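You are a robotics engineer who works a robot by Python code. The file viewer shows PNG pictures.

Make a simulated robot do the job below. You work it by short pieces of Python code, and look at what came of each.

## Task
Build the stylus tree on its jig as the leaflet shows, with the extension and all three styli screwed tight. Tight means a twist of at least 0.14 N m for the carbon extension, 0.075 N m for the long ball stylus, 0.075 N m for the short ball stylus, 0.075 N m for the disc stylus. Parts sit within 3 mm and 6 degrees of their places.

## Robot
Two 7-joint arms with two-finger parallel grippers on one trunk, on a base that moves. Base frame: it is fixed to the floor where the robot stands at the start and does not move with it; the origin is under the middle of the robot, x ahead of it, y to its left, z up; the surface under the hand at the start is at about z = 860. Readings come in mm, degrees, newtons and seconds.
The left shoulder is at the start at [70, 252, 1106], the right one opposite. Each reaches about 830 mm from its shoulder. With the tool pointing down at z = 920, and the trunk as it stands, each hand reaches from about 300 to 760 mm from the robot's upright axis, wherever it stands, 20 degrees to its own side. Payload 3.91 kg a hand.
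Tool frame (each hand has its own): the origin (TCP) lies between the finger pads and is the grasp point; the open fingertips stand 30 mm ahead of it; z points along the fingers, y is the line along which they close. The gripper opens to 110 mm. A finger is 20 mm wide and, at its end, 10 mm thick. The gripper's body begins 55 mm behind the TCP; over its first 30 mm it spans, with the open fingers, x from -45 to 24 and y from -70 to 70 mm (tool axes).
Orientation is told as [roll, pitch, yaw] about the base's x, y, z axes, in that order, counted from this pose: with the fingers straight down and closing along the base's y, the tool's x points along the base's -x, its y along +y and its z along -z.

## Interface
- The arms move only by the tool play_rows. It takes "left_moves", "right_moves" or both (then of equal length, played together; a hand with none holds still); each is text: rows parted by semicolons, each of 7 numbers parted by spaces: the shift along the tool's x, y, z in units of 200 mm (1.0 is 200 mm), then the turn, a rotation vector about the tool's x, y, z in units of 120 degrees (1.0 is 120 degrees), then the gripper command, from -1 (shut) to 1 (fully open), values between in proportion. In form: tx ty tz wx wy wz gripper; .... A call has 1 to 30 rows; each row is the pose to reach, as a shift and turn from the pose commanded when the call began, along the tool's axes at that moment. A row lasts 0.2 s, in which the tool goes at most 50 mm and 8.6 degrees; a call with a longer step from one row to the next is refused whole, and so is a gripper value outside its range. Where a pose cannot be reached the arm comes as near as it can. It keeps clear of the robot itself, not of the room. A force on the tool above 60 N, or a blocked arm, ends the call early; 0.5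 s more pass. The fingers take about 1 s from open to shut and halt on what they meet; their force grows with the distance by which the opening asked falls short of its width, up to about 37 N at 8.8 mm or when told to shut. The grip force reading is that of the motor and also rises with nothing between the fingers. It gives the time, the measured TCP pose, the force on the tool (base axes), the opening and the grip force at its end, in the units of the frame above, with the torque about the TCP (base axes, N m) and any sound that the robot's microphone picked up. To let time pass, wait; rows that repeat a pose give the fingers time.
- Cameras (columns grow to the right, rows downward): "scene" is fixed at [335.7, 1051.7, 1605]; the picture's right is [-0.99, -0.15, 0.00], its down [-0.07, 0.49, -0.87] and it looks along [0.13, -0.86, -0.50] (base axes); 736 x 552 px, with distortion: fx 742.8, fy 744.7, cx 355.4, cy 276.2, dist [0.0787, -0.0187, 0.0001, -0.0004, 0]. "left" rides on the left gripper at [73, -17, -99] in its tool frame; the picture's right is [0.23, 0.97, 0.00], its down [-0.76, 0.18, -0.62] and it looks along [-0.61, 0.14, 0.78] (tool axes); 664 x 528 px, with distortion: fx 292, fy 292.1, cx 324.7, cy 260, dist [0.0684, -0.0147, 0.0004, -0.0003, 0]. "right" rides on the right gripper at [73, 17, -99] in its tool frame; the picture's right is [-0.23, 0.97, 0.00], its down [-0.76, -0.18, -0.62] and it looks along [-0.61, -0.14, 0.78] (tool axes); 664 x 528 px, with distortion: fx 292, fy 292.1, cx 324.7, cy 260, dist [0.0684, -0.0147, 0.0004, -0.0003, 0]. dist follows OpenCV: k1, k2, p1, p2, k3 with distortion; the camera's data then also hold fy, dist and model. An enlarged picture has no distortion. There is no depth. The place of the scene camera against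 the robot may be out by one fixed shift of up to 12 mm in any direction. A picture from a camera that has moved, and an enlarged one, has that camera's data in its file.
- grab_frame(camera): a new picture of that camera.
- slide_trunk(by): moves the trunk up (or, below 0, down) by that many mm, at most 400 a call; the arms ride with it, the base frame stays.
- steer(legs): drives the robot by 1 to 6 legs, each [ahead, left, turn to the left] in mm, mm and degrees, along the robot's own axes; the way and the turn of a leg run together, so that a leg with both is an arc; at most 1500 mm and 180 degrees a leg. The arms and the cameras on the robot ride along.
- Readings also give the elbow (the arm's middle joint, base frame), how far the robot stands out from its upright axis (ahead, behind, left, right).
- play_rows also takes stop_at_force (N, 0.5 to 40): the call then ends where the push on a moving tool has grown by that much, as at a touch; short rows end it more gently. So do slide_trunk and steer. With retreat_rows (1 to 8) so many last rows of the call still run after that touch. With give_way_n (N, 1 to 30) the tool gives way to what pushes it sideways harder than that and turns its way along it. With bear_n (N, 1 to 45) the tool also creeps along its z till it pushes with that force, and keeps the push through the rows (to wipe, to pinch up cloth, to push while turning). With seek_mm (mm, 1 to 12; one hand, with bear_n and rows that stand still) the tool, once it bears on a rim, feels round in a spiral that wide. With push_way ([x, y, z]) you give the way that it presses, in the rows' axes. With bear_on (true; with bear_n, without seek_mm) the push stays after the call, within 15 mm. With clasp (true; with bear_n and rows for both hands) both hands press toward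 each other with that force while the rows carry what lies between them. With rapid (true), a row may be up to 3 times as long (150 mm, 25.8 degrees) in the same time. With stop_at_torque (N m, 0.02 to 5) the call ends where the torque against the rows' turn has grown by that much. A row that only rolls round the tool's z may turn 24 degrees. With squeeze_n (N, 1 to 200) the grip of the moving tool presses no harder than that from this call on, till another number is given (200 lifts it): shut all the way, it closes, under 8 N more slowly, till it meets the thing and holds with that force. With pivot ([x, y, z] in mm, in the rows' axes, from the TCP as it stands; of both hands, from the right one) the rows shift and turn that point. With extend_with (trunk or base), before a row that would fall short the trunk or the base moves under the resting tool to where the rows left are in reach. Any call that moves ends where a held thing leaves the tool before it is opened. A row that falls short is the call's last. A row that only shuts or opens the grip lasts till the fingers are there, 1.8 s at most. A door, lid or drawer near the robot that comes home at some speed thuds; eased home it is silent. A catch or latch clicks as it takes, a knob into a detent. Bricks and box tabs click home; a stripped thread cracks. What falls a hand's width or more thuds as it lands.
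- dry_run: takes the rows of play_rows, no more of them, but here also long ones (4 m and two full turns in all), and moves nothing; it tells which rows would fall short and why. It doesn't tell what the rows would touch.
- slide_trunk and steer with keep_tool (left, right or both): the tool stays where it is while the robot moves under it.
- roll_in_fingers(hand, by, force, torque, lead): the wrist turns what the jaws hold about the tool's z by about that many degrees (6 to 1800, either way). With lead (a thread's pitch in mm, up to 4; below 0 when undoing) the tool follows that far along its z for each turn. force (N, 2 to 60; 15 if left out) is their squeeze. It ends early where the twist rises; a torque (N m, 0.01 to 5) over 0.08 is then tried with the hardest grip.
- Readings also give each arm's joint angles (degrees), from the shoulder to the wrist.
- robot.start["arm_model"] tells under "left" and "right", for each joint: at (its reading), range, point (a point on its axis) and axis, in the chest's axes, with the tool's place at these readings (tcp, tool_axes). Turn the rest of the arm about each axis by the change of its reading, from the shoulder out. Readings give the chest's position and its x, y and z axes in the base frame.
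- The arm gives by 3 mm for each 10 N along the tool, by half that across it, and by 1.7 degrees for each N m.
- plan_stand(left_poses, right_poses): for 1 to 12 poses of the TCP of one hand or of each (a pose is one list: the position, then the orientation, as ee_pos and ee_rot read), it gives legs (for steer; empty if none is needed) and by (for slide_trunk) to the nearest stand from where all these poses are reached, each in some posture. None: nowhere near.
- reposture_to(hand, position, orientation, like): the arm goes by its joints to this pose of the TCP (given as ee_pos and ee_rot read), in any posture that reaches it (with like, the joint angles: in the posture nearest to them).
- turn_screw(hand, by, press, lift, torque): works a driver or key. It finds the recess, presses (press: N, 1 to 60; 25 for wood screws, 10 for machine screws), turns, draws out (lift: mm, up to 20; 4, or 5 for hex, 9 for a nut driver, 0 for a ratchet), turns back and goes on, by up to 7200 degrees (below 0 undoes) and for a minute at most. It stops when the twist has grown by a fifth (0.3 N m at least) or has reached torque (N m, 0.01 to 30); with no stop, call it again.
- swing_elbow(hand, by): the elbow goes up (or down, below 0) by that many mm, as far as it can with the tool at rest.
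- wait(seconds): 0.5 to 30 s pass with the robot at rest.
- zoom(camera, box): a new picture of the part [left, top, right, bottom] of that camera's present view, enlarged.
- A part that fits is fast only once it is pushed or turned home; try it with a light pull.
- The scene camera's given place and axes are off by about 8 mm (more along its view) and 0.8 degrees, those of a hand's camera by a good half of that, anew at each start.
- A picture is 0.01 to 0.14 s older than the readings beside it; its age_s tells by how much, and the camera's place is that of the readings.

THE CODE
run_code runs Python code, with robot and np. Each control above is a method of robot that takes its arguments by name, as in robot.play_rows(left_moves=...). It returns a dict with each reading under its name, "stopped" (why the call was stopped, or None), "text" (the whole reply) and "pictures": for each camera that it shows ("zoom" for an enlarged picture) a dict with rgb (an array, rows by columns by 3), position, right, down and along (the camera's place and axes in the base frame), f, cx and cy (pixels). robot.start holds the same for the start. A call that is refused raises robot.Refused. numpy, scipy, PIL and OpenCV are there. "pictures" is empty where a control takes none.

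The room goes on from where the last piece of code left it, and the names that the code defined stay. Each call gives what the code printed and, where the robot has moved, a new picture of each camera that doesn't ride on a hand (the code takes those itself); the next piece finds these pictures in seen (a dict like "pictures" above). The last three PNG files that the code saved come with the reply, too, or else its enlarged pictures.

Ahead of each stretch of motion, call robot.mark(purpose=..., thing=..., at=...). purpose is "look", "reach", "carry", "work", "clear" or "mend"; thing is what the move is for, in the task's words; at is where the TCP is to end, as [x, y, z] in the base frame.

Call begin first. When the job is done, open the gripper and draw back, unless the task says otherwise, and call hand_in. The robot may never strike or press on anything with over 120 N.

Request:
begin()

```text
The code runs in /workdir/runs/start0.
t: 0.0
left_ee_pos: [371.5, 220.3, 1141.4]
left_ee_rot: [-0.2, 0.0, 0.1]
left_force: [0.4, -0.5, 0.0]
left_wrist_torque: [0.01, 0.01, -0.03]
left_width: 110.2
left_grasp_force: 0.0
left_joint angles: [137.6, 48.9, -67.6, 118.7, 120.3, -114.1, 79.0]
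left_elbow: [290.8, 486.8, 1189.6]
right_ee_pos: [453.6, -136.9, 1149.2]
right_ee_rot: [0.0, 0.0, -0.1]
right_force: [-1.8, -0.8, 0.1]
right_wrist_torque: [-0.01, 0.0, 0.0]
right_width: 109.7
right_grasp_force: 0.1
right_joint angles: [135.3, 30.1, -69.6, 98.4, -70.4, 115.2, -104.8]
right_elbow: [356.5, -392.2, 1201.8]
trunk travel left (down, up): [-371.0, 144.0]
robot x, y, heading: [0.3, -0.0, -0.2]
stands out: [500.0, 301.0, 557.0, 469.0]
chest position: [52.7, 1.3, 1115.0]
chest axes: [[0.872, 0.0, -0.4894], [0.0, 1.0, 0.0], [0.4894, 0.0, 0.872]]
at 0 s; pictures: scene
```

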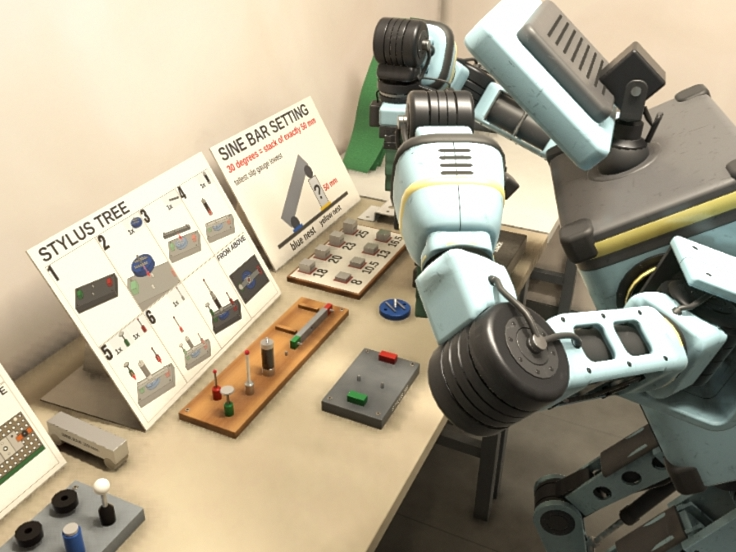

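```python
from PIL import Image
import cv2
def save(p,name):
    Image.fromarray(p['rgb'] if isinstance(p,dict) else p).save(name)
r=robot.zoom(camera='scene',box=[20,140,300,430]); save(r['pictures']['zoom'],'a.png')
print(r['text'])
L0=robot.grab_frame(camera='left')['pictures']['left']; save(L0,'b.png')
R0=robot.grab_frame(camera='right')['pictures']['right']; save(R0,'c.png')
print({k:v for k,v in L0.items() if k!='rgb'})
print(robot.start.keys()); print(robot.start['arm_model'])
```

```text
1.91 times; it has an f, cx and cy of its own
{'position': array([ 298.4,  203.3, 1241.3]), 'right': array([-2.278e-01,  9.737e-01,  5.000e-04]), 'down': array([0.7617, 0.1778, 0.623 ]), 'along': array([ 0.6066,  0.1424, -0.7822]), 'f': 292.0, 'cx': 324.7, 'cy': 260.0, 'fy': 292.1, 'dist': array([ 0.0684, -0.0147,  0.0004, -0.0003,  0.    ]), 'model': 'radial', 'age_s': 0.015}
dict_keys(['stopped', 'text', 't', 'left_ee_pos', 'left_ee_rot', 'left_force', 'left_wrist_torque', 'left_width', 'left_grasp_force', 'left_joint angles', 'left_elbow', 'right_ee_pos', 'right_ee_rot', 'right_force', 'right_wrist_torque', 'right_width', 'right_grasp_force', 'right_joint angles', 'right_elbow', 'trunk travel left (down, up)', 'robot x, y, heading', 'stands out', 'chest position', 'chest axes', 'pictures', 'arm_model'])
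{'left': {'at': [137.64, 48.89, -67.65, 118.68, 120.29, -114.11, 79.0], 'range': [[-66.0, 170.0], [-23.0, 147.0], [-147.0, 147.0], [2.0, 144.0], [-164.0, 164.0], [-115.0, 115.0], [-172.0, 172.0]], 'point': [[20.0, 182.0, 0.0], [20.0, 252.0, 0.0], [64.2, 327.2, 48.5], [173.1, 484.5, 184.8], [182.8, 407.6, 252.3], [173.0, 220.6, 344.9], [199.9, 220.6, 297.0]], 'axis': [[0.0, -1.0, 0.0], [-0.7389, 0.0, 0.6738], [-0.443, -0.7535, -0.4858], [0.8765, -0.25, -0.4115], [0.0471, 0.895, -0.4435], [-0.8558, -0.1928, -0.48], [-0.4894, 0.0015, 0.872]], 'slides': [False, False, False, False, False, False, False], 'tcp': [266.0, 220.4, 179.2], 'tool_axes': [[-0.872, -0.002, -0.4894], [-0.001, 1.0, -0.0023], [0.4894, -0.0015, -0.872]]}, 'right': {'at': [135.3, 30.15, -69.6, 98.38, -70.41, 115.16, -104.82], 'range': [[-66.0, 170.0], [-23.0, 147.0], [-147.0, 147.0], [2.0, 144.0], [-164.0, 164.0], [-115.0, 115.0], [-172.0, 172.0]], 'point': [[20.0, -182.0, 0.0], [20.0, -252.0, 0.0], [80.7, -302.1, 61.4], [224.9, -394.8, 222.0], [242.7, -320.2, 290.3], [241.4, -137.4, 391.4], [268.3, -137.4, 343.5]], 'axis': [[0.0, -1.0, 0.0], [0.7108, 0.0, -0.7034], [0.6082, -0.5022, 0.6147], [-0.7894, -0.3015, 0.5348], [-0.0063, 0.875, 0.4841], [-0.843, 0.2558, -0.4733], [0.4895, 0.0, -0.872]], 'slides': [False, False, False, False, False, False, False], 'tcp': [334.4, -137.4, 225.8], 'tool_axes': [[-0.872, -0.0001, -0.4895], [0.0, 1.0, -0.0001], [0.4895, 0.0, -0.872]]}}
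at 0 s; pictures: a.png, b.png, c.png
```

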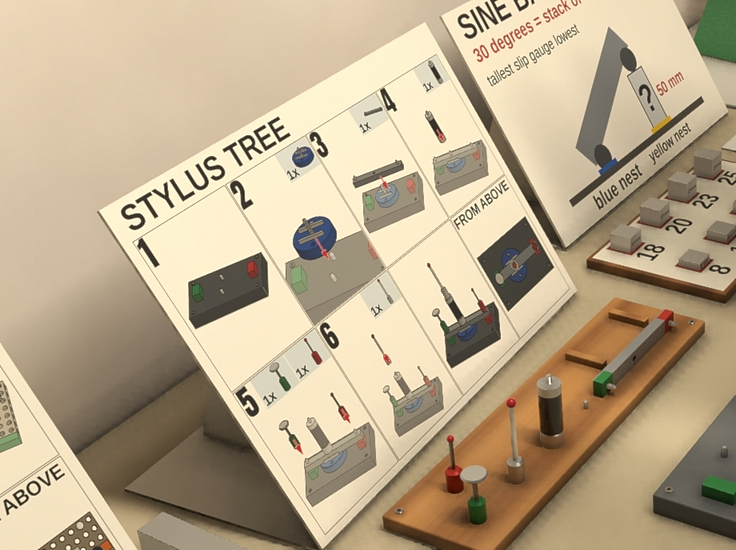

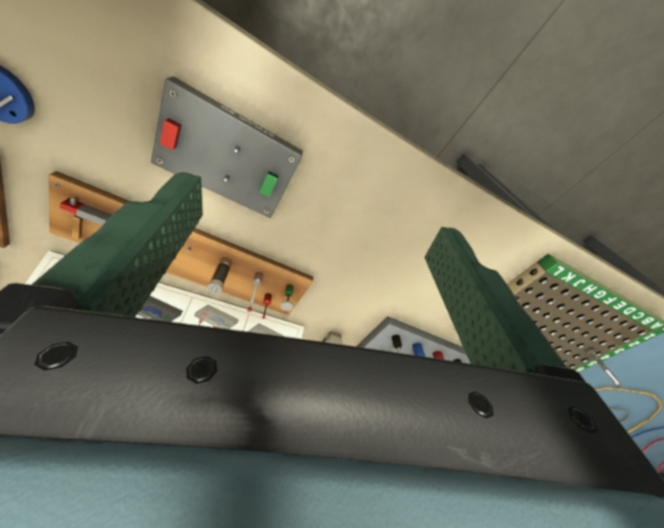

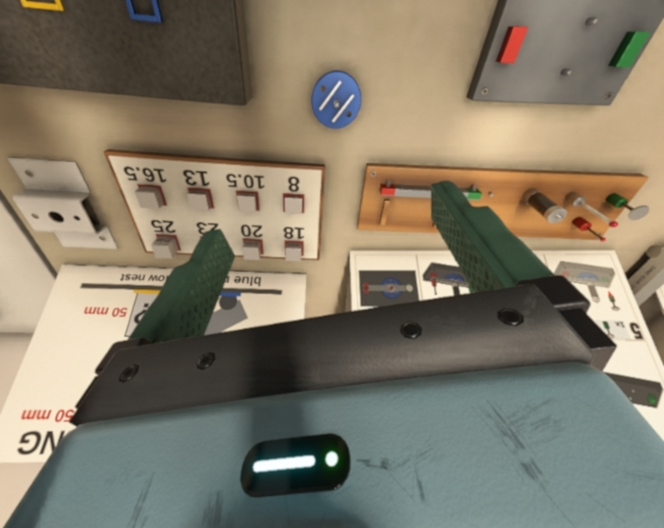

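```python
def Z(cam,box,name):
    r=robot.zoom(camera=cam,box=box); p=r['pictures']['zoom']; save(p,name); return p
Z('scene',[60,215,180,335],'a.png')
Z('scene',[140,165,250,275],'b.png')
Z('scene',[190,245,290,345],'c.png')
None
```

```text
at 0 s; pictures: a.png, b.png, c.png
```

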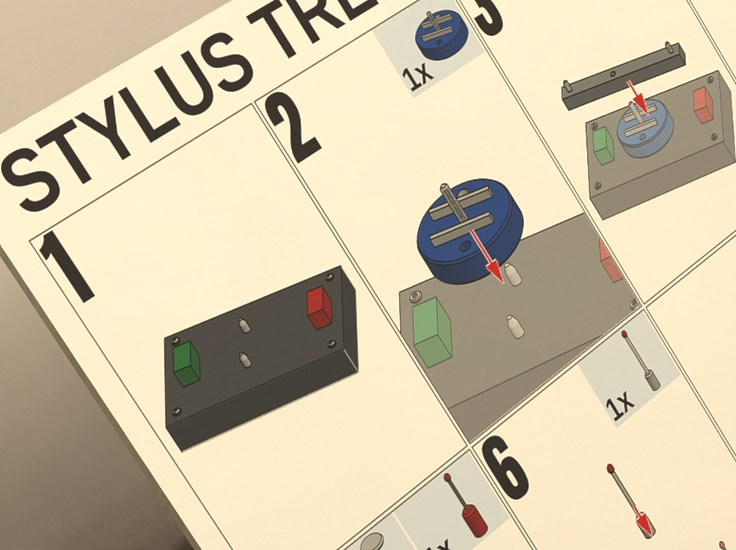

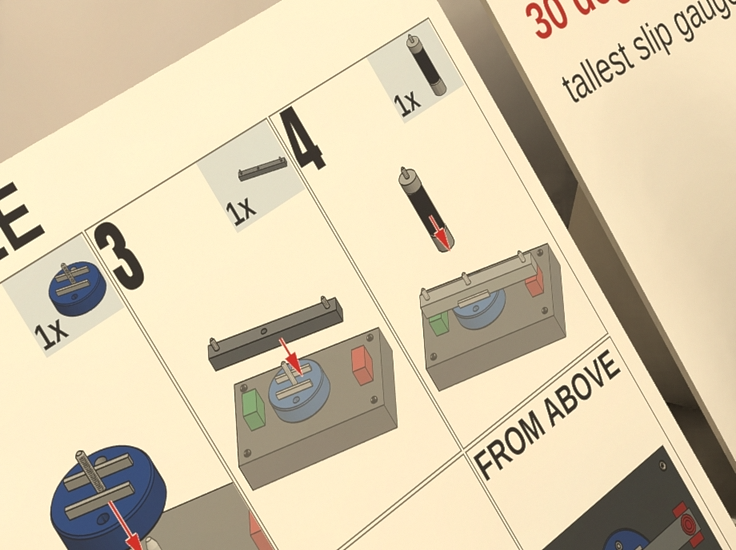

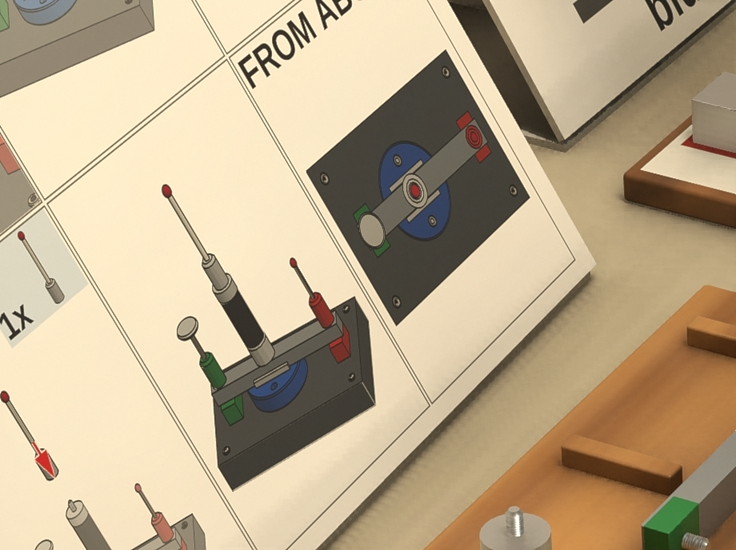

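```python
Z('scene',[95,290,220,415],'a.png')
Z('scene',[180,290,360,440],'b.png')
Z('scene',[310,285,440,435],'c.png')
None
```

```text
at 0 s; pictures: a.png, b.png, c.png
```

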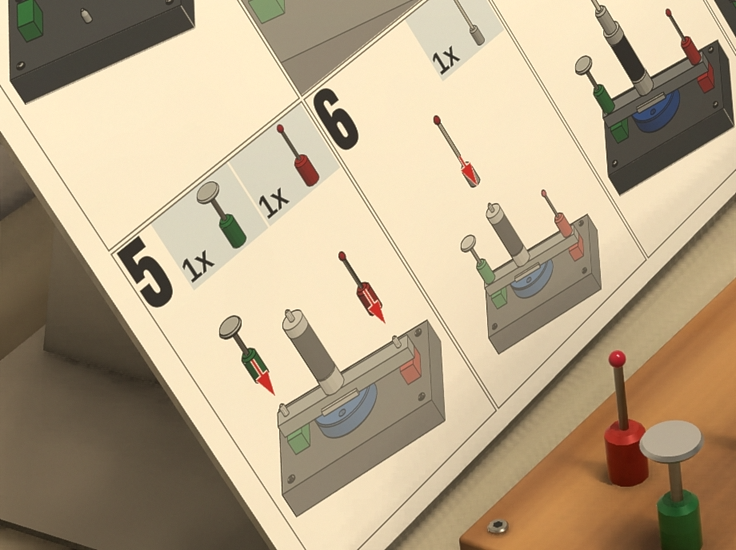

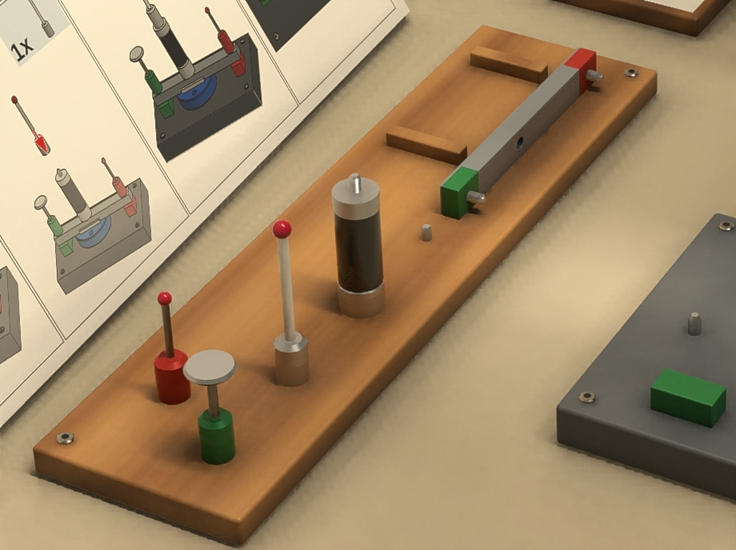

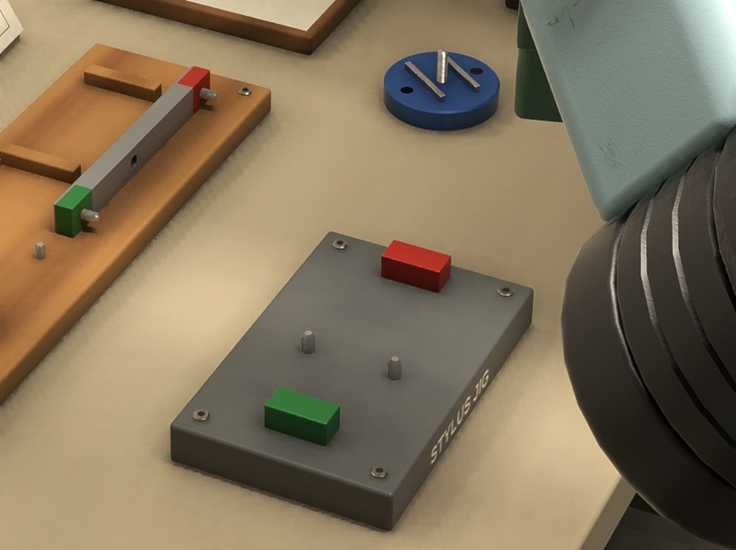

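```python
zR_disc=Z('right',[296,60,376,140],'a.png')
zR_jig=Z('right',[455,0,664,130],'b.png')
zR_tray=Z('right',[350,140,510,260],'c.png')
print({k:v for k,v in zR_disc.items() if k!='rgb'})
S0=robot.start['pictures']['scene']
print({k:v for k,v in S0.items() if k!='rgb'})
```

```text
{'position': array([ 381.6, -119.7, 1248.2]), 'right': array([ 0.2282,  0.9737, -0.0015]), 'down': array([ 0.7612, -0.1774,  0.6238]), 'along': array([ 0.6071, -0.1435, -0.7816]), 'f': 2007.6, 'cx': 255.1, 'cy': 1338.4, 'age_s': 0.024}
{'position': array([ 335.7, 1051.7, 1605. ]), 'right': array([-0.9891, -0.1476,  0.    ]), 'down': array([-0.0734,  0.4917, -0.8677]), 'along': array([ 0.128 , -0.8582, -0.4971]), 'f': 742.8, 'cx': 355.4, 'cy': 276.2, 'fy': 744.7, 'dist': array([ 0.0787, -0.0187,  0.0001, -0.0004,  0.    ]), 'model': 'radial', 'age_s': 0.098}
at 0 s; pictures: a.png, b.png, c.png
```

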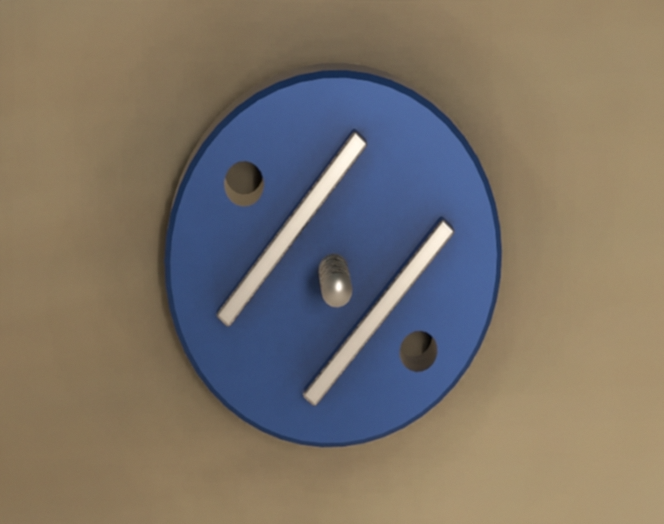

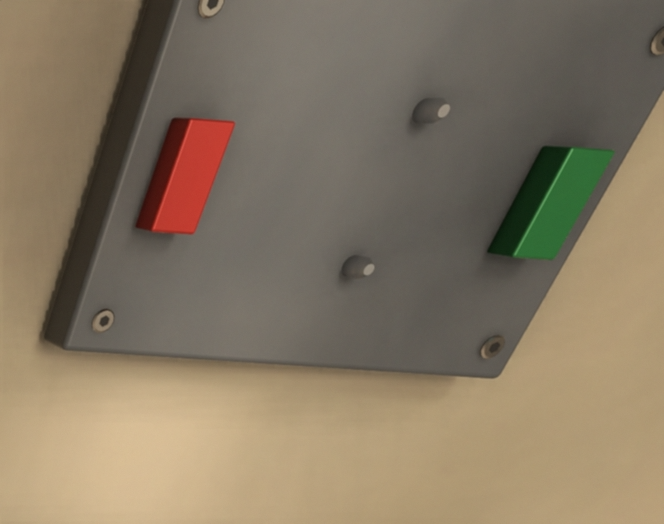

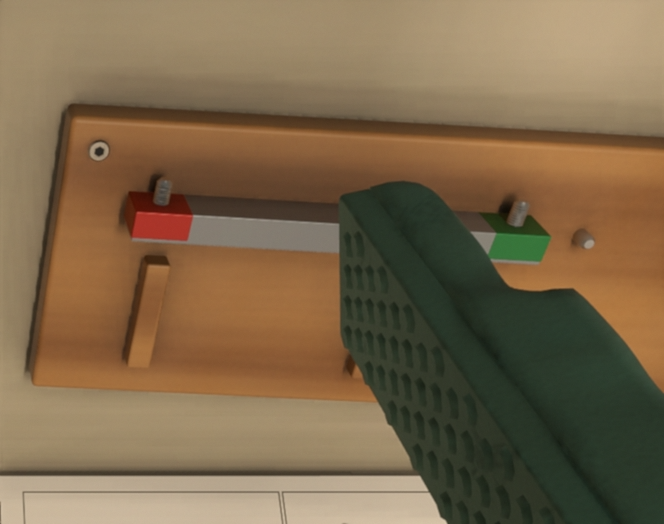

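```python
zL_jig=Z('left',[140,70,320,225],'a.png')
zL_tray=Z('left',[190,235,330,335],'b.png')
zR_sty=Z('right',[510,150,664,260],'c.png')
```

```text
at 0 s; pictures: a.png, b.png, c.png
```

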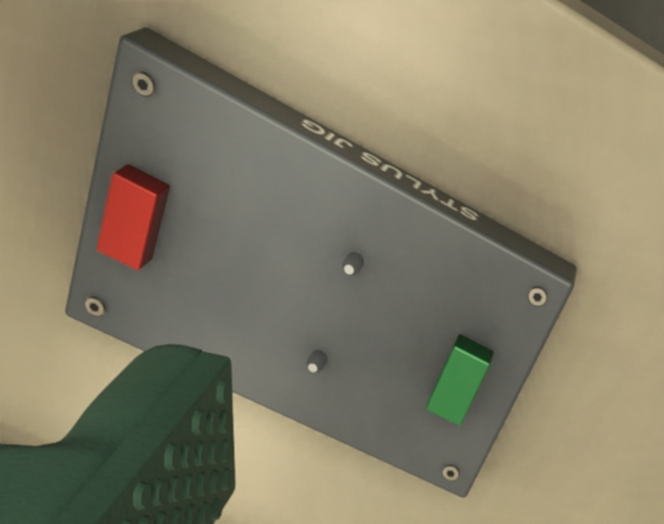

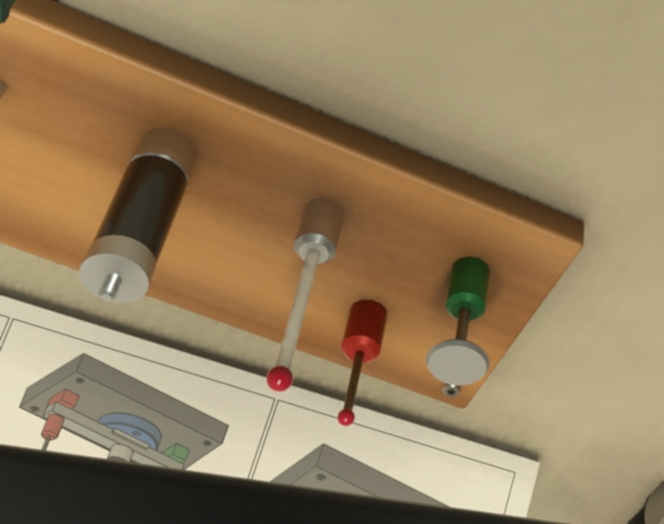

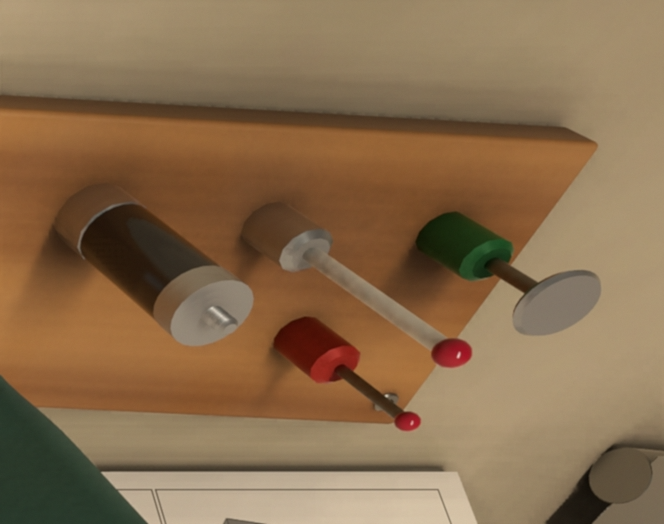

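```python
zS_jig=Z('scene',[312,340,432,430],'a.png')
zS_sty=Z('scene',[175,330,315,435],'b.png')
zS_bar=Z('scene',[265,290,365,365],'c.png')
```

```text
at 0 s; pictures: a.png, b.png, c.png
```

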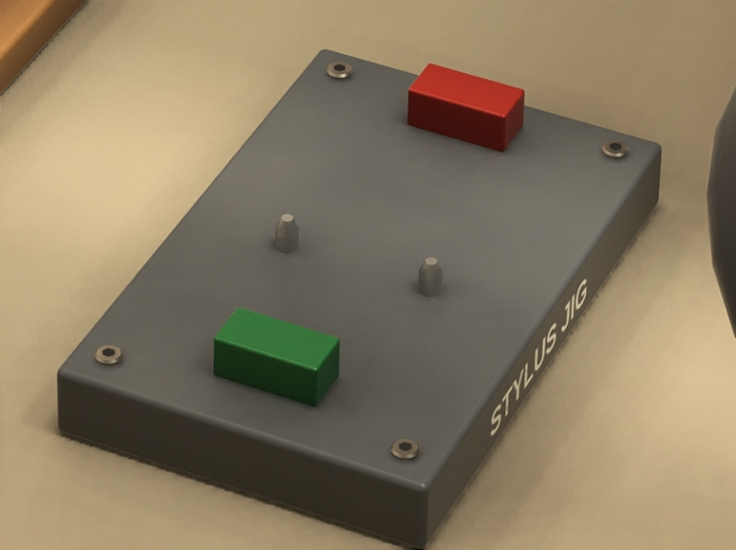

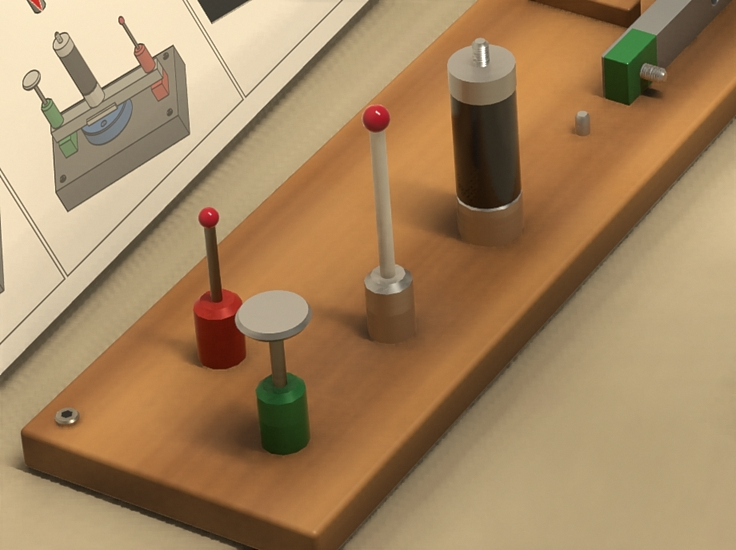

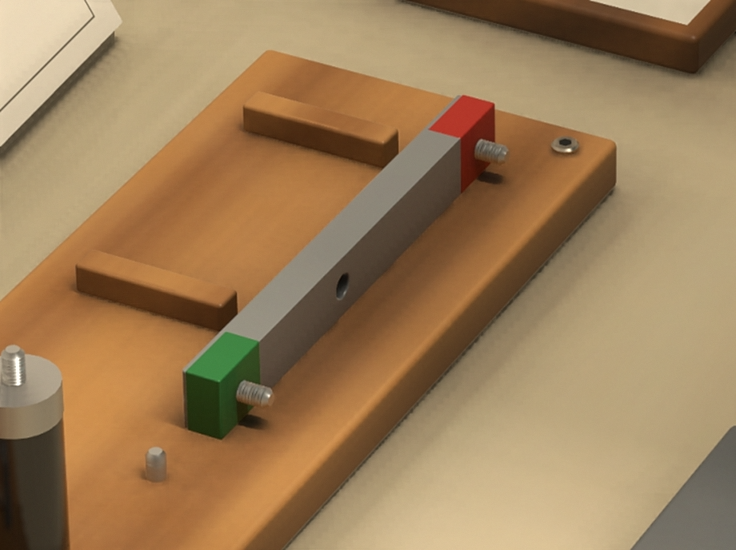

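```python
zS_disc=Z('scene',[365,285,425,330],'a.png')
zL_disc=Z('left',[0,55,90,135],'b.png')
zL_bar=Z('left',[35,160,165,260],'c.png')
```

```text
at 0 s; pictures: a.png, b.png, c.png
```

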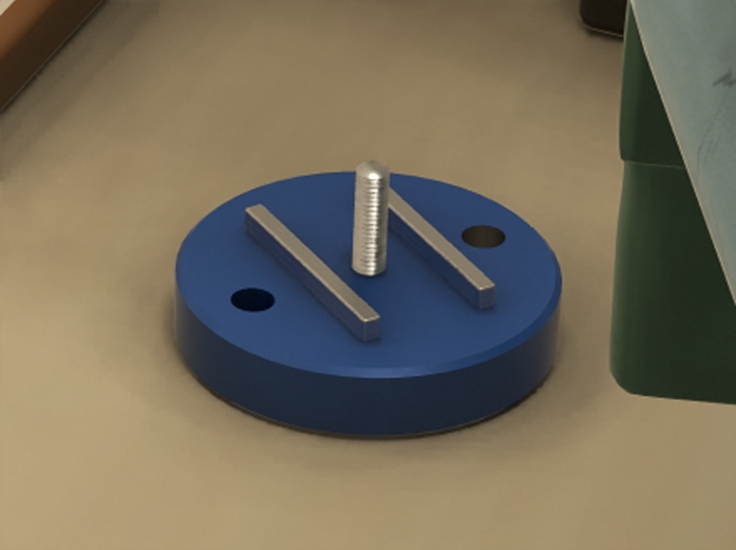

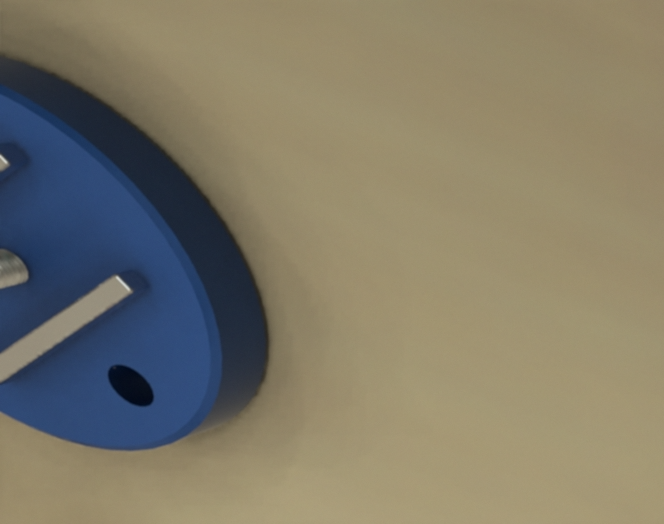

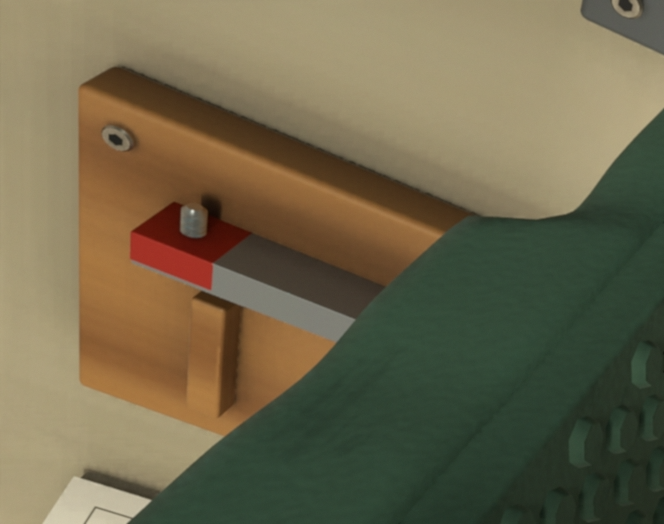

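```python
from scipy.spatial.transform import Rotation as Rot
from scipy.optimize import least_squares
np.set_printoptions(precision=2,suppress=True,linewidth=150)
R00=np.diag([-1.,1.,-1.])
def Rtool(rpy): return Rot.from_euler('xyz',rpy,degrees=True).as_matrix()@R00
def rpy_of(R): return Rot.from_matrix(R@R00.T).as_euler('xyz',degrees=True)
CAM={'scene':np.zeros(6),'left':np.zeros(6),'right':np.zeros(6)}
def camRt(p,cam,C=None):
    d=(C or CAM)[cam]
    Rc=np.stack([p['right'],p['down'],p['along']],1)
    U,_,Vt=np.linalg.svd(Rc); Rc=U@Vt
    return Rc@Rot.from_rotvec(np.radians(d[3:])).as_matrix(), np.array(p['position'])+Rc@d[:3]
def proj(p,cam,X,C=None):
    R,t=camRt(p,cam,C); x=(np.asarray(X,float)-t)@R
    return np.stack([p['f']*x[...,0]/x[...,2]+p['cx'],p['f']*x[...,1]/x[...,2]+p['cy']],-1)
def ray(p,cam,uv,C=None):
    R,t=camRt(p,cam,C); d=R@np.array([(uv[0]-p['cx'])/p['f'],(uv[1]-p['cy'])/p['f'],1]); return t,d/np.linalg.norm(d)
def onz(p,cam,uv,z):
    t,d=ray(p,cam,uv); return t+d*(z-t[2])/d[2]
def tri(obs,C=None):
    A=np.zeros((3,3));b=np.zeros(3)
    for p,cam,uv in obs:
        t,d=ray(p,cam,uv,C); M=np.eye(3)-np.outer(d,d); A+=M;b+=M@t
    return np.linalg.solve(A,b)
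s,l,rr='scene','left','right'
OBS={
'sNR':[(zS_jig,s,(615,147)),(zL_jig,l,(143,84)),(zR_jig,rr,(210,4))],
'sFR':[(zS_jig,s,(339,68)),(zL_jig,l,(94,307)),(zR_jig,rr,(103,321))],
'sNG':[(zS_jig,s,(405,447)),(zL_jig,l,(538,297))],
'sFG':[(zS_jig,s,(108,353)),(zL_jig,l,(451,473)),(zR_jig,rr,(493,347))],
'pinN':[(zS_jig,s,(431,261)),(zL_jig,l,(349,269)),(zR_jig,rr,(443,111))],
'pinF':[(zS_jig,s,(287,218)),(zL_jig,l,(313,368)),(zR_jig,rr,(368,269))],
'tR':[(zS_bar,s,(565,143)),(zL_bar,l,(116,138)),(zR_tray,rr,(98,151))],
'tG':[(zS_sty,s,(67,415)),(zL_tray,l,(451,391))],
'long':[(zS_sty,s,(376,118)),(zL_tray,l,(280,379)),(zR_sty,rr,(452,353))],
'short':[(zS_sty,s,(208,217)),(zL_tray,l,(346,418)),(zR_sty,rr,(407,421))],
'dsty':[(zS_sty,s,(274,313)),(zL_tray,l,(457,363)),(zR_sty,rr,(558,303))],
'exttop':[(zS_sty,s,(481,64)),(zL_tray,l,(115,279)),(zR_sty,rr,(212,313))],
'spare':[(zS_bar,s,(155,451)),(zR_tray,rr,(589,243))],
'holeA':[(zS_disc,s,(252,299)),(zR_disc,rr,(418,351)),(zL_disc,l,(131,385))],
'holeB':[(zS_disc,s,(483,236)),(zR_disc,rr,(243,184))],
}
def bundle(OBS,extra=None,verbose=True):
    names=list(OBS); X0=np.array([tri(OBS[n]) for n in names])
    def un(x): return {'scene':x[:6],'left':x[6:12],'right':x[12:18]}, dict(zip(names,x[18:].reshape(-1,3)))
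    def f(x):
        C,P=un(x); res=[]
        for n in names:
            for p,cam,uv in OBS[n]:
                dist=np.linalg.norm(P[n]-p['position'])
                sig=np.hypot(1.0,0.15*p['f']/dist)
                res+=list((proj(p,cam,P[n],C)-uv)/sig)
        res+=list(x[:3]/9)+list(x[3:6]/0.6)+list(x[6:9]/3)+list(x[9:12]/0.35)+list(x[12:15]/3)+list(x[15:18]/0.35)
        for a,b in [('sNR','sFR'),('sNR','sNG'),('sNR','sFG'),('pinN','pinF'),('tR','tG'),('holeA','holeB')]: res.append((P[a][2]-P[b][2])/0.1)
        if extra: res+=list(extra(C,P))
        return np.array(res)
    x0=np.r_[CAM['scene'],CAM['left'],CAM['right'],X0.ravel()]
    so=least_squares(f,x0,loss='soft_l1',f_scale=2); C,P=un(so.x)
    sd=np.sqrt(np.diag(np.linalg.inv(so.jac.T@so.jac)))
    if verbose:
        for i,k in enumerate(C): print(k,C[k],'sd',sd[6*i:6*i+6])
        for i,n in enumerate(names): print(n,P[n],'sd',sd[18+3*i:21+3*i],[round(float(np.linalg.norm(proj(p,c,P[n],C)-uv)),1) for p,c,uv in OBS[n]])
    return C,P
C,P=bundle(OBS); CAM.update(C)
```

```text
scene [-1.5   4.47  3.68  0.25 -0.46 -0.99] sd [5.01 4.54 7.8  0.14 0.2  0.18]
left [ 0.65 -0.2   8.35  0.08 -0.17  0.02] sd [2.39 2.31 4.49 0.17 0.21 0.19]
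right [-1.91  0.91 -9.82  0.26  0.31  0.05] sd [2.75 2.43 4.71 0.24 0.22 0.19]
sNR [398.41  62.47 877.32] sd [3.5  2.36 5.34] [0.5, 0.9, 0.9]
sFR [475.97  40.04 877.33] sd [3.74 2.46 5.34] [0.1, 0.6, 0.5]
sNG [436.62 193.85 877.33] sd [3.57 2.44 5.34] [0.5, 0.4]
sFG [514.39 171.13 877.31] sd [3.86 2.49 5.34] [0.1, 0.5, 0.3]
pinN [438.98 129.84 884.93] sd [3.59 2.36 5.3 ] [0.1, 0.4, 0.4]
pinF [477.81 118.61 884.93] sd [3.72 2.39 5.3 ] [0.2, 0.5, 0.3]
tR [543.03 -90.14 871.05] sd [4.1  2.97 5.46] [0.2, 0.4, 0.4]
tG [720.14 227.03 871.06] sd [4.92 2.96 5.46] [0.2, 0.2]
long [640.66 171.35 945.94] sd [4.41 2.64 5.01] [0.3, 0.4, 0.2]
short [686.17 191.35 919.5 ] sd [4.68 2.78 5.18] [0.1, 0.1, 0.1]
dsty [656.11 224.42 914.58] sd [4.52 2.81 5.19] [0.6, 0.2, 0.3]
exttop [625.09 118.15 930.49] sd [4.34 2.56 5.09] [0.5, 0.6, 0.1]
spare [609.38  64.57 876.75] sd [4.32 2.6  5.41] [0.1, 0.1]
holeA [ 464.25 -109.73  867.97] sd [3.82 2.99 5.47] [0.1, 0.5, 0.4]
holeB [ 431.84 -134.07  867.97] sd [3.74 3.1  5.47] [0.1, 0.0]
at 0 s; pictures: none, as the robot has not moved
```

```python
zR_f1=Z('right',[160,215,260,295],'a.png')
zR_f2=Z('right',[410,170,510,250],'b.png')
st=robot.start
def pose(st,h): return np.array(st[h+'_ee_pos'],float),Rtool(st[h+'_ee_rot'])
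pR,RR=pose(st,'right')
for z,sg in((zR_f1,-1),(zR_f2,1)):
    for x in(-10,10):
        for y in (55,65):
            X=pR+RR@np.array([x,sg*y,30]); print(sg,x,y,proj(z,'right',X),proj(z,'right',X,{'right':np.zeros(6)}))
print(RR.T@(R0['position']-pR))
```

```text
-1 -10 55 [506.47 233.42] [460.91 230.9 ]
-1 -10 65 [401.94 253.76] [350.94 252.32]
-1 10 55 [408.67  43.26] [352.2   28.89]
-1 10 65 [297.06  66.76] [234.37  53.95]
1 -10 55 [159.3  278.72] [195.07 260.18]
1 -10 65 [287.58 253.76] [333.12 233.3 ]
1 10 55 [158.52  46.9 ] [196.95   9.39]
1 10 65 [297.73  17.59] [347.76 -22.68]
[ 72.03  17.07 -99.  ]
at 0 s; pictures: a.png, b.png
```

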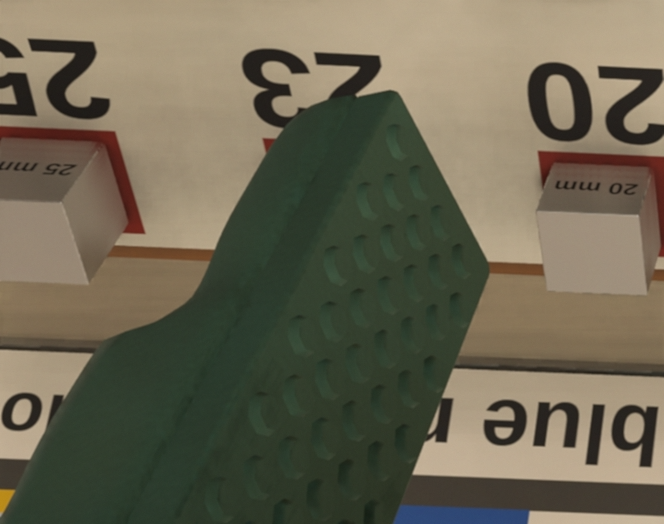

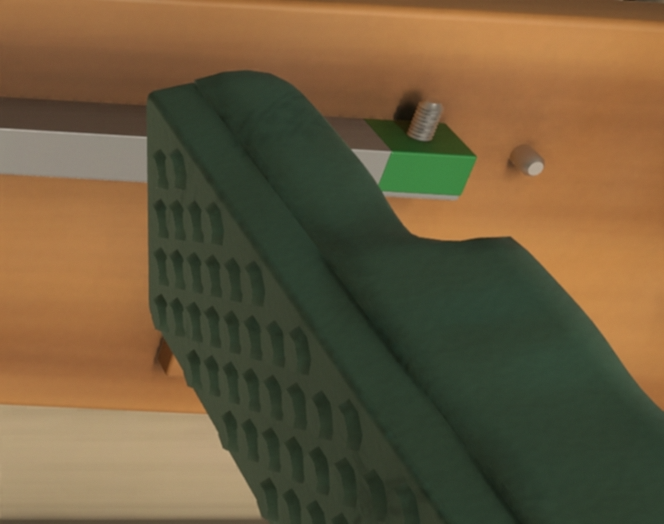

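```python
zL_f1=Z('left',[125,160,225,240],'a.png')
zL_f2=Z('left',[405,215,505,295],'b.png')
pL,RL=pose(st,'left')
for z,sg in((zL_f1,-1),(zL_f2,1)):
    for x in(-10,10):
        for y in (55,65):
            X=pL+RL@np.array([x,sg*y,30]); print(sg,x,y,proj(z,'left',X),proj(z,'left',X,{'left':np.zeros(6)}))
print(RL.T@(L0['position']-pL))
```

```text
-1 -10 55 [512.55 319.78] [559.67 332.91]
-1 -10 65 [366.8  291.76] [422.44 306.49]
-1 10 55 [505.48  54.  ] [557.85  84.66]
-1 10 65 [345.49  20.26] [408.07  53.14]
1 -10 55 [124.02 236.24] [ 93.08 234.72]
1 -10 65 [238.94 258.33] [202.12 255.71]
1 10 55 [239.18  24.26] [199.81  34.82]
1 10 65 [362.71  50.31] [316.55  59.39]
[ 73.13 -17.22 -99.84]
at 0 s; pictures: a.png, b.png
```

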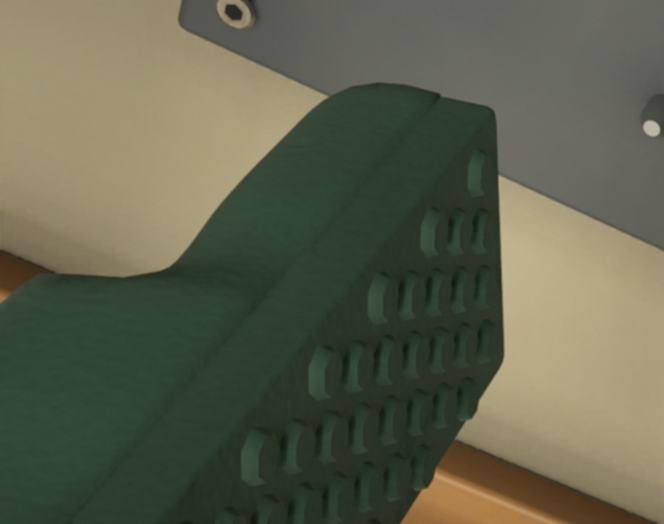

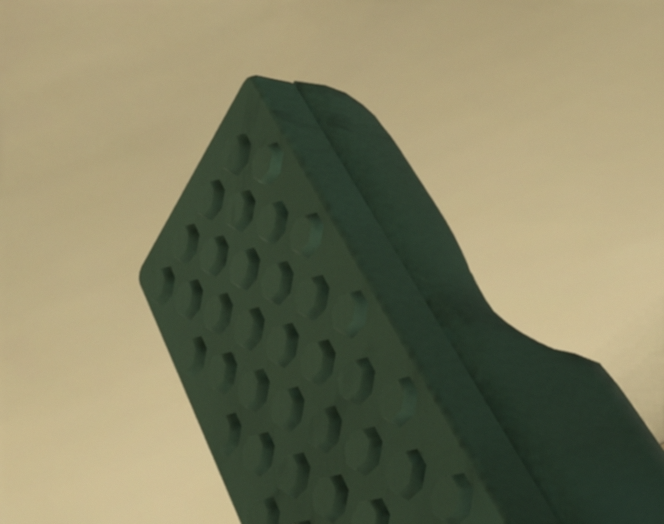

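```python
FING=[(zR_f1,rr,10,-1,(397,90)),(zR_f1,rr,-10,-1,(490,268)),(zR_f2,rr,10,1,(148,94)),(zR_f2,rr,-10,1,(150,314)),
(zL_f1,l,10,-1,(495,108)),(zL_f1,l,-10,-1,(504,362)),(zL_f2,l,10,1,(251,74)),(zL_f2,l,-10,1,(138,277))]
r=robot.grab_frame(camera='left'); print(r.keys()); print(r['text'])
for p,RT,pT in((L0,RL,pL),(R0,RR,pR)):
    print(RT.T@np.stack([p['right'],p['down'],p['along']],1)*100, p['position'])
def bundle(OBS,extra=None,verbose=True):
    names=list(OBS); X0=np.array([tri(OBS[n]) for n in names])
    def un(x): return {'scene':x[:6],'left':x[6:12],'right':x[12:18]}, dict(zip(names,x[21:].reshape(-1,3)))
    def f(x):
        C,P=un(x); res=[]
        for n in names:
            for p,cam,uv in OBS[n]:
                dist=np.linalg.norm(P[n]-p['position'])
                sig=np.hypot(0.7,0.1*p['f']/dist)
                res+=list((proj(p,cam,P[n],C)-uv)/sig)
        for p,cam,xx,sg,uv in FING:
            pT,RT=(pL,RL) if cam==l else (pR,RR)
            res+=list((proj(p,cam,pT+RT@np.array([np.sign(xx)*(10+x[18]),sg*(55+x[19]),30+x[20]]),C)-uv)/5)
        res+=[x[18]/1,x[19]/1,x[20]/3]
        res+=list(x[:3]/[9,9,14])+list(x[3:6]/0.7)+list(x[6:9]/[3,3,7])+list(x[9:12]/0.35)+list(x[12:15]/[3,3,7])+list(x[15:18]/0.35)
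        for a,b in [('sNR','sFR'),('sNR','sNG'),('sNR','sFG'),('pinN','pinF'),('tR','tG'),('holeA','holeB')]: res.append((P[a][2]-P[b][2])/0.1)
        if extra: res+=list(extra(C,P))
        return np.array(res)
    x0=np.r_[CAM['scene'],CAM['left'],CAM['right'],0,0,0,X0.ravel()]
    so=least_squares(f,x0); C,P=un(so.x)
    sd=np.sqrt(np.diag(np.linalg.inv(so.jac.T@so.jac)))
    if verbose:
        print('fing',so.x[18:21],sd[18:21],'cost',so.cost)
        for i,k in enumerate(C): print(k,C[k],'sd',sd[6*i:6*i+6])
        for i,n in enumerate(names): print(n,P[n],'sd',sd[21+3*i:24+3*i],[round(float(np.linalg.norm(proj(p,c,P[n],C)-uv)),1) for p,c,uv in OBS[n]])
    return C,P
C,P=bundle(OBS); CAM.update(C)
```

```text
dict_keys(['stopped', 'text', 'taken', 'pictures'])
taken
[[ 22.61 -76.2  -60.68]
 [ 97.41  17.43  14.41]
 [ -0.39 -62.36  78.17]] [ 298.4  203.3 1241.3]
[[-22.65 -76.15 -60.73]
 [ 97.41 -17.61 -14.24]
 [  0.15 -62.38  78.16]] [ 381.6 -119.7 1248.2]
fing [-0.42  0.06 -2.31] [0.21 0.85 2.16] cost 9.909406692873285
scene [ 0.85  4.57 12.31  0.28 -0.42 -0.93] sd [2.33 2.93 3.01 0.1  0.1  0.11]
left [ 0.88 -2.45  8.42  0.04 -0.34  0.04] sd [0.36 1.32 2.4  0.11 0.12 0.08]
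right [ -0.62  -0.68 -11.06   0.39   0.21   0.04] sd [0.36 1.35 2.58 0.17 0.1  0.08]
sNR [395.91  62.72 879.45] sd [1.38 0.36 3.06] [0.3, 0.7, 0.6]
sFR [472.85  40.27 879.48] sd [1.54 0.36 3.07] [0.1, 0.5, 0.4]
sNG [433.99 192.9  879.47] sd [1.43 0.5  3.06] [0.4, 0.4]
sFG [511.07 170.25 879.44] sd [1.62 0.51 3.07] [0.1, 0.4, 0.2]
pinN [436.23 129.48 887.03] sd [1.45 0.39 3.05] [0.1, 0.4, 0.4]
pinF [474.74 118.24 887.03] sd [1.53 0.39 3.05] [0.2, 0.4, 0.3]
tR [539.27 -89.17 873.18] sd [1.74 0.51 3.16] [0.3, 0.3, 0.4]
tG [715.28 225.21 873.18] sd [2.12 0.9  3.16] [0.0, 0.1]
long [636.35 170.22 947.45] sd [1.88 0.63 2.99] [0.2, 0.3, 0.3]
short [681.49 189.94 921.2 ] sd [2.02 0.74 3.06] [0.0, 0.2, 0.1]
dsty [651.7  222.79 916.31] sd [1.94 0.77 3.06] [0.6, 0.3, 0.4]
exttop [620.86 117.48 932.16] sd [1.86 0.52 3.02] [0.5, 0.4, 0.2]
spare [605.19  64.33 878.87] sd [1.86 0.47 3.14] [0.1, 0.2]
holeA [ 461.09 -108.51  870.06] sd [1.57 0.53 3.13] [0.1, 0.5, 0.3]
holeB [ 428.89 -132.67  870.06] sd [1.51 0.59 3.13] [0.2, 0.1]
at 0 s; pictures: none, as the robot has not moved
```

```python
def T(*o): 
    X=tri(o); return X,[round(float(np.linalg.norm(proj(p,c,X)-uv)),1) for p,c,uv in o]
def zon(p,cam,uv,xy):
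    t,d=ray(p,cam,uv); k=((np.array(xy[:2])-t[:2])@d[:2])/(d[:2]@d[:2]); X=t+k*d; return round(X[2],1),round(float(np.linalg.norm(X[:2]-xy[:2])),2)
print('red block top', T((zS_jig,s,(524,91)),(zL_jig,l,(113,175)),(zR_jig,rr,(191,119))), T((zS_jig,s,(408,92)),(zL_jig,l,(138,270)),(zR_jig,rr,(193,234))))
print('green block top', T((zS_jig,s,(339,340)),(zL_jig,l,(455,347)),(zR_jig,rr,(572,148))), T((zS_jig,s,(214,341)),(zL_jig,l,(461,424)),(zR_jig,rr,(554,259))))
print('jig corner', T((zS_jig,s,(322,49)),(zL_jig,l,(66,314)),(zR_jig,rr,(64,348))), T((zS_jig,s,(58,371)),(zL_jig,l,(466,497)),(zR_jig,rr,(497,378))))
Xc=T((zS_jig,s,(58,371)),(zL_jig,l,(466,497)),(zR_jig,rr,(497,378)))[0]; print('table',zon(zS_jig,s,(59,432),Xc))
print('bar red top near corner',T((zS_bar,s,(494,103)),(zL_bar,l,(131,231)),(zR_tray,rr,(136,211))))
print('bar red top far corner',T((zS_bar,s,(459,96)),(zL_bar,l,(130,264)),(zR_tray,rr,(132,241))))
print('bar green top near',T((zS_bar,s,(219,380)),(zR_f2,rr,(476,156))))
print('bar green top far',T((zS_bar,s,(183,372)),(zR_f2,rr,(458,200))))
Xg=T((zS_bar,s,(219,380)),(zR_f2,rr,(476,156)))[0]; print('bar bottom',zon(zS_bar,s,(221,438),Xg))
print('stud green tip',T((zS_bar,s,(271,397)),(zR_f2,rr,(431,103))), 'red tip',T((zS_bar,s,(506,154)),(zR_tray,rr,(165,180)),(zL_bar,l,(194,208))))
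print('stud top disc',T((zS_disc,s,(372,166)),(zR_disc,rr,(336,290))))
dc=(P['holeA']+P['holeB'])/2
print('disc centre',dc,[np.linalg.norm(onz(zR_disc,rr,uv,dc[2]-1)[:2]-dc[:2]) for uv in[(167,262),(502,255),(335,70),(333,446)]])
print('hole dia',np.linalg.norm(onz(zR_disc,rr,(224,184),dc[2])-onz(zR_disc,rr,(263,184),dc[2])))
print('rail',T((zS_disc,s,(371,320)),(zR_disc,rr,(448,224))),T((zS_disc,s,(253,208)),(zR_disc,rr,(309,401))),T((zS_disc,s,(487,288)),(zR_disc,rr,(361,136))))
for n,uvs in {'long':[(376,105),(388,277),(366,283),(413,283),(369,331),(415,329),(363,118)],'short':[(208,207),(216,299),(194,307),(198,355),(245,354)],'dsty':[(236,315),(311,315),(280,384),(256,390),(306,390),(261,440),(309,438)],'exttop':[(481,40),(447,64),(515,64),(450,88),(456,192),(459,228),(523,226),(473,58),(489,58)]}.items():
    print(n,[zon(zS_sty,s,uv,P[n]) for uv in uvs])
print('pin',[zon(zS_jig,s,uv,P['pinN']) for uv in[(419,272),(443,272),(419,290),(441,290),(425,261)]])
print('spare',[zon(zS_bar,s,uv,P['spare']) for uv in[(146,477),(166,477)]])
print('rib',T((zS_bar,s,(244,105)),(zR_tray,rr,(148,367)),(zL_bar,l,(219,417))),T((zS_bar,s,(398,130)),(zR_tray,rr,(148,264)),(zL_bar,l,(192,299))),onz(zS_bar,s,(76,264),879),onz(zS_bar,s,(236,292),879))
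```

```text
red block top (array([421.34,  56.09, 890.01]), [1.6, 1.9, 1.2]) (array([451.48,  61.04, 889.32]), [1.3, 1.4, 0.8])
green block top (array([454.12, 167.72, 889.7 ]), [0.9, 0.7, 0.3]) (array([484.09, 172.99, 889.23]), [0.3, 0.9, 1.1])
jig corner (array([479.03,  29.06, 877.24]), [0.5, 0.3, 0.4]) (array([522.5 , 176.76, 877.02]), [1.3, 1.4, 1.8])
table (np.float64(858.2), 0.16)
bar red top near corner (array([555.47, -81.09, 887.92]), [0.2, 0.3, 0.3])
bar red top far corner (array([565.1 , -83.52, 888.04]), [2.4, 1.9, 0.7])
bar green top near (array([594.11,  47.63, 888.21]), [0.2, 0.2])
bar green top far (array([603.49,  45.02, 887.78]), [1.7, 1.8])
bar bottom (np.float64(872.3), 0.06)
stud green tip (array([583.97,  40.96, 880.37]), [0.7, 0.8]) red tip (array([550.54, -70.17, 880.43]), [0.4, 0.3, 0.7])
stud top disc (array([ 444.95, -120.57,  887.88]), [1.0, 1.0])
disc centre [ 444.99 -120.59  870.06] [np.float64(28.61368583443775), np.float64(29.251281664865974), np.float64(29.196926054023603), np.float64(28.952104761550817)]
hole dia 6.575499704686768
rail (array([ 442.16, -100.19,  873.61]), [1.2, 1.2]) (array([ 463.77, -128.9 ,  873.5 ]), [0.7, 0.7]) (array([ 426.15, -112.  ,  873.74]), [0.9, 1.0])
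long [(np.float64(951.8), 0.28), (np.float64(891.0), 0.04), (np.float64(889.6), 6.39), (np.float64(888.0), 7.09), (np.float64(872.1), 6.61), (np.float64(871.2), 6.72), (np.float64(947.8), 3.62)]
short [(np.float64(924.7), 0.29), (np.float64(892.0), 0.09), (np.float64(890.2), 6.49), (np.float64(872.8), 6.8), (np.float64(870.9), 6.53)]
dsty [(np.float64(917.4), 10.44), (np.float64(914.4), 9.86), (np.float64(891.5), 0.3), (np.float64(890.5), 7.01), (np.float64(888.3), 6.68), (np.float64(872.6), 6.98), (np.float64(871.1), 6.32)]
exttop [(np.float64(940.5), 0.48), (np.float64(932.9), 9.9), (np.float64(931.2), 10.07), (np.float64(924.2), 9.47), (np.float64(886.1), 9.64), (np.float64(872.6), 9.42), (np.float64(871.6), 9.89), (np.float64(934.3), 2.18), (np.float64(933.9), 2.52)]
pin [(np.float64(883.4), 2.92), (np.float64(883.7), 3.11), (np.float64(877.7), 2.77), (np.float64(878.0), 2.78), (np.float64(886.9), 1.51)]
spare [(np.float64(871.9), 2.29), (np.float64(871.6), 2.19)]
rib (array([619.14, -82.37, 879.34]), [1.1, 0.9, 2.0]) (array([579.33, -78.35, 879.46]), [1.3, 0.2, 1.2]) [641.99  -6.41 879.  ] [602.01  -1.49 879.  ]
at 0 s; pictures: none, as the robot has not moved
```

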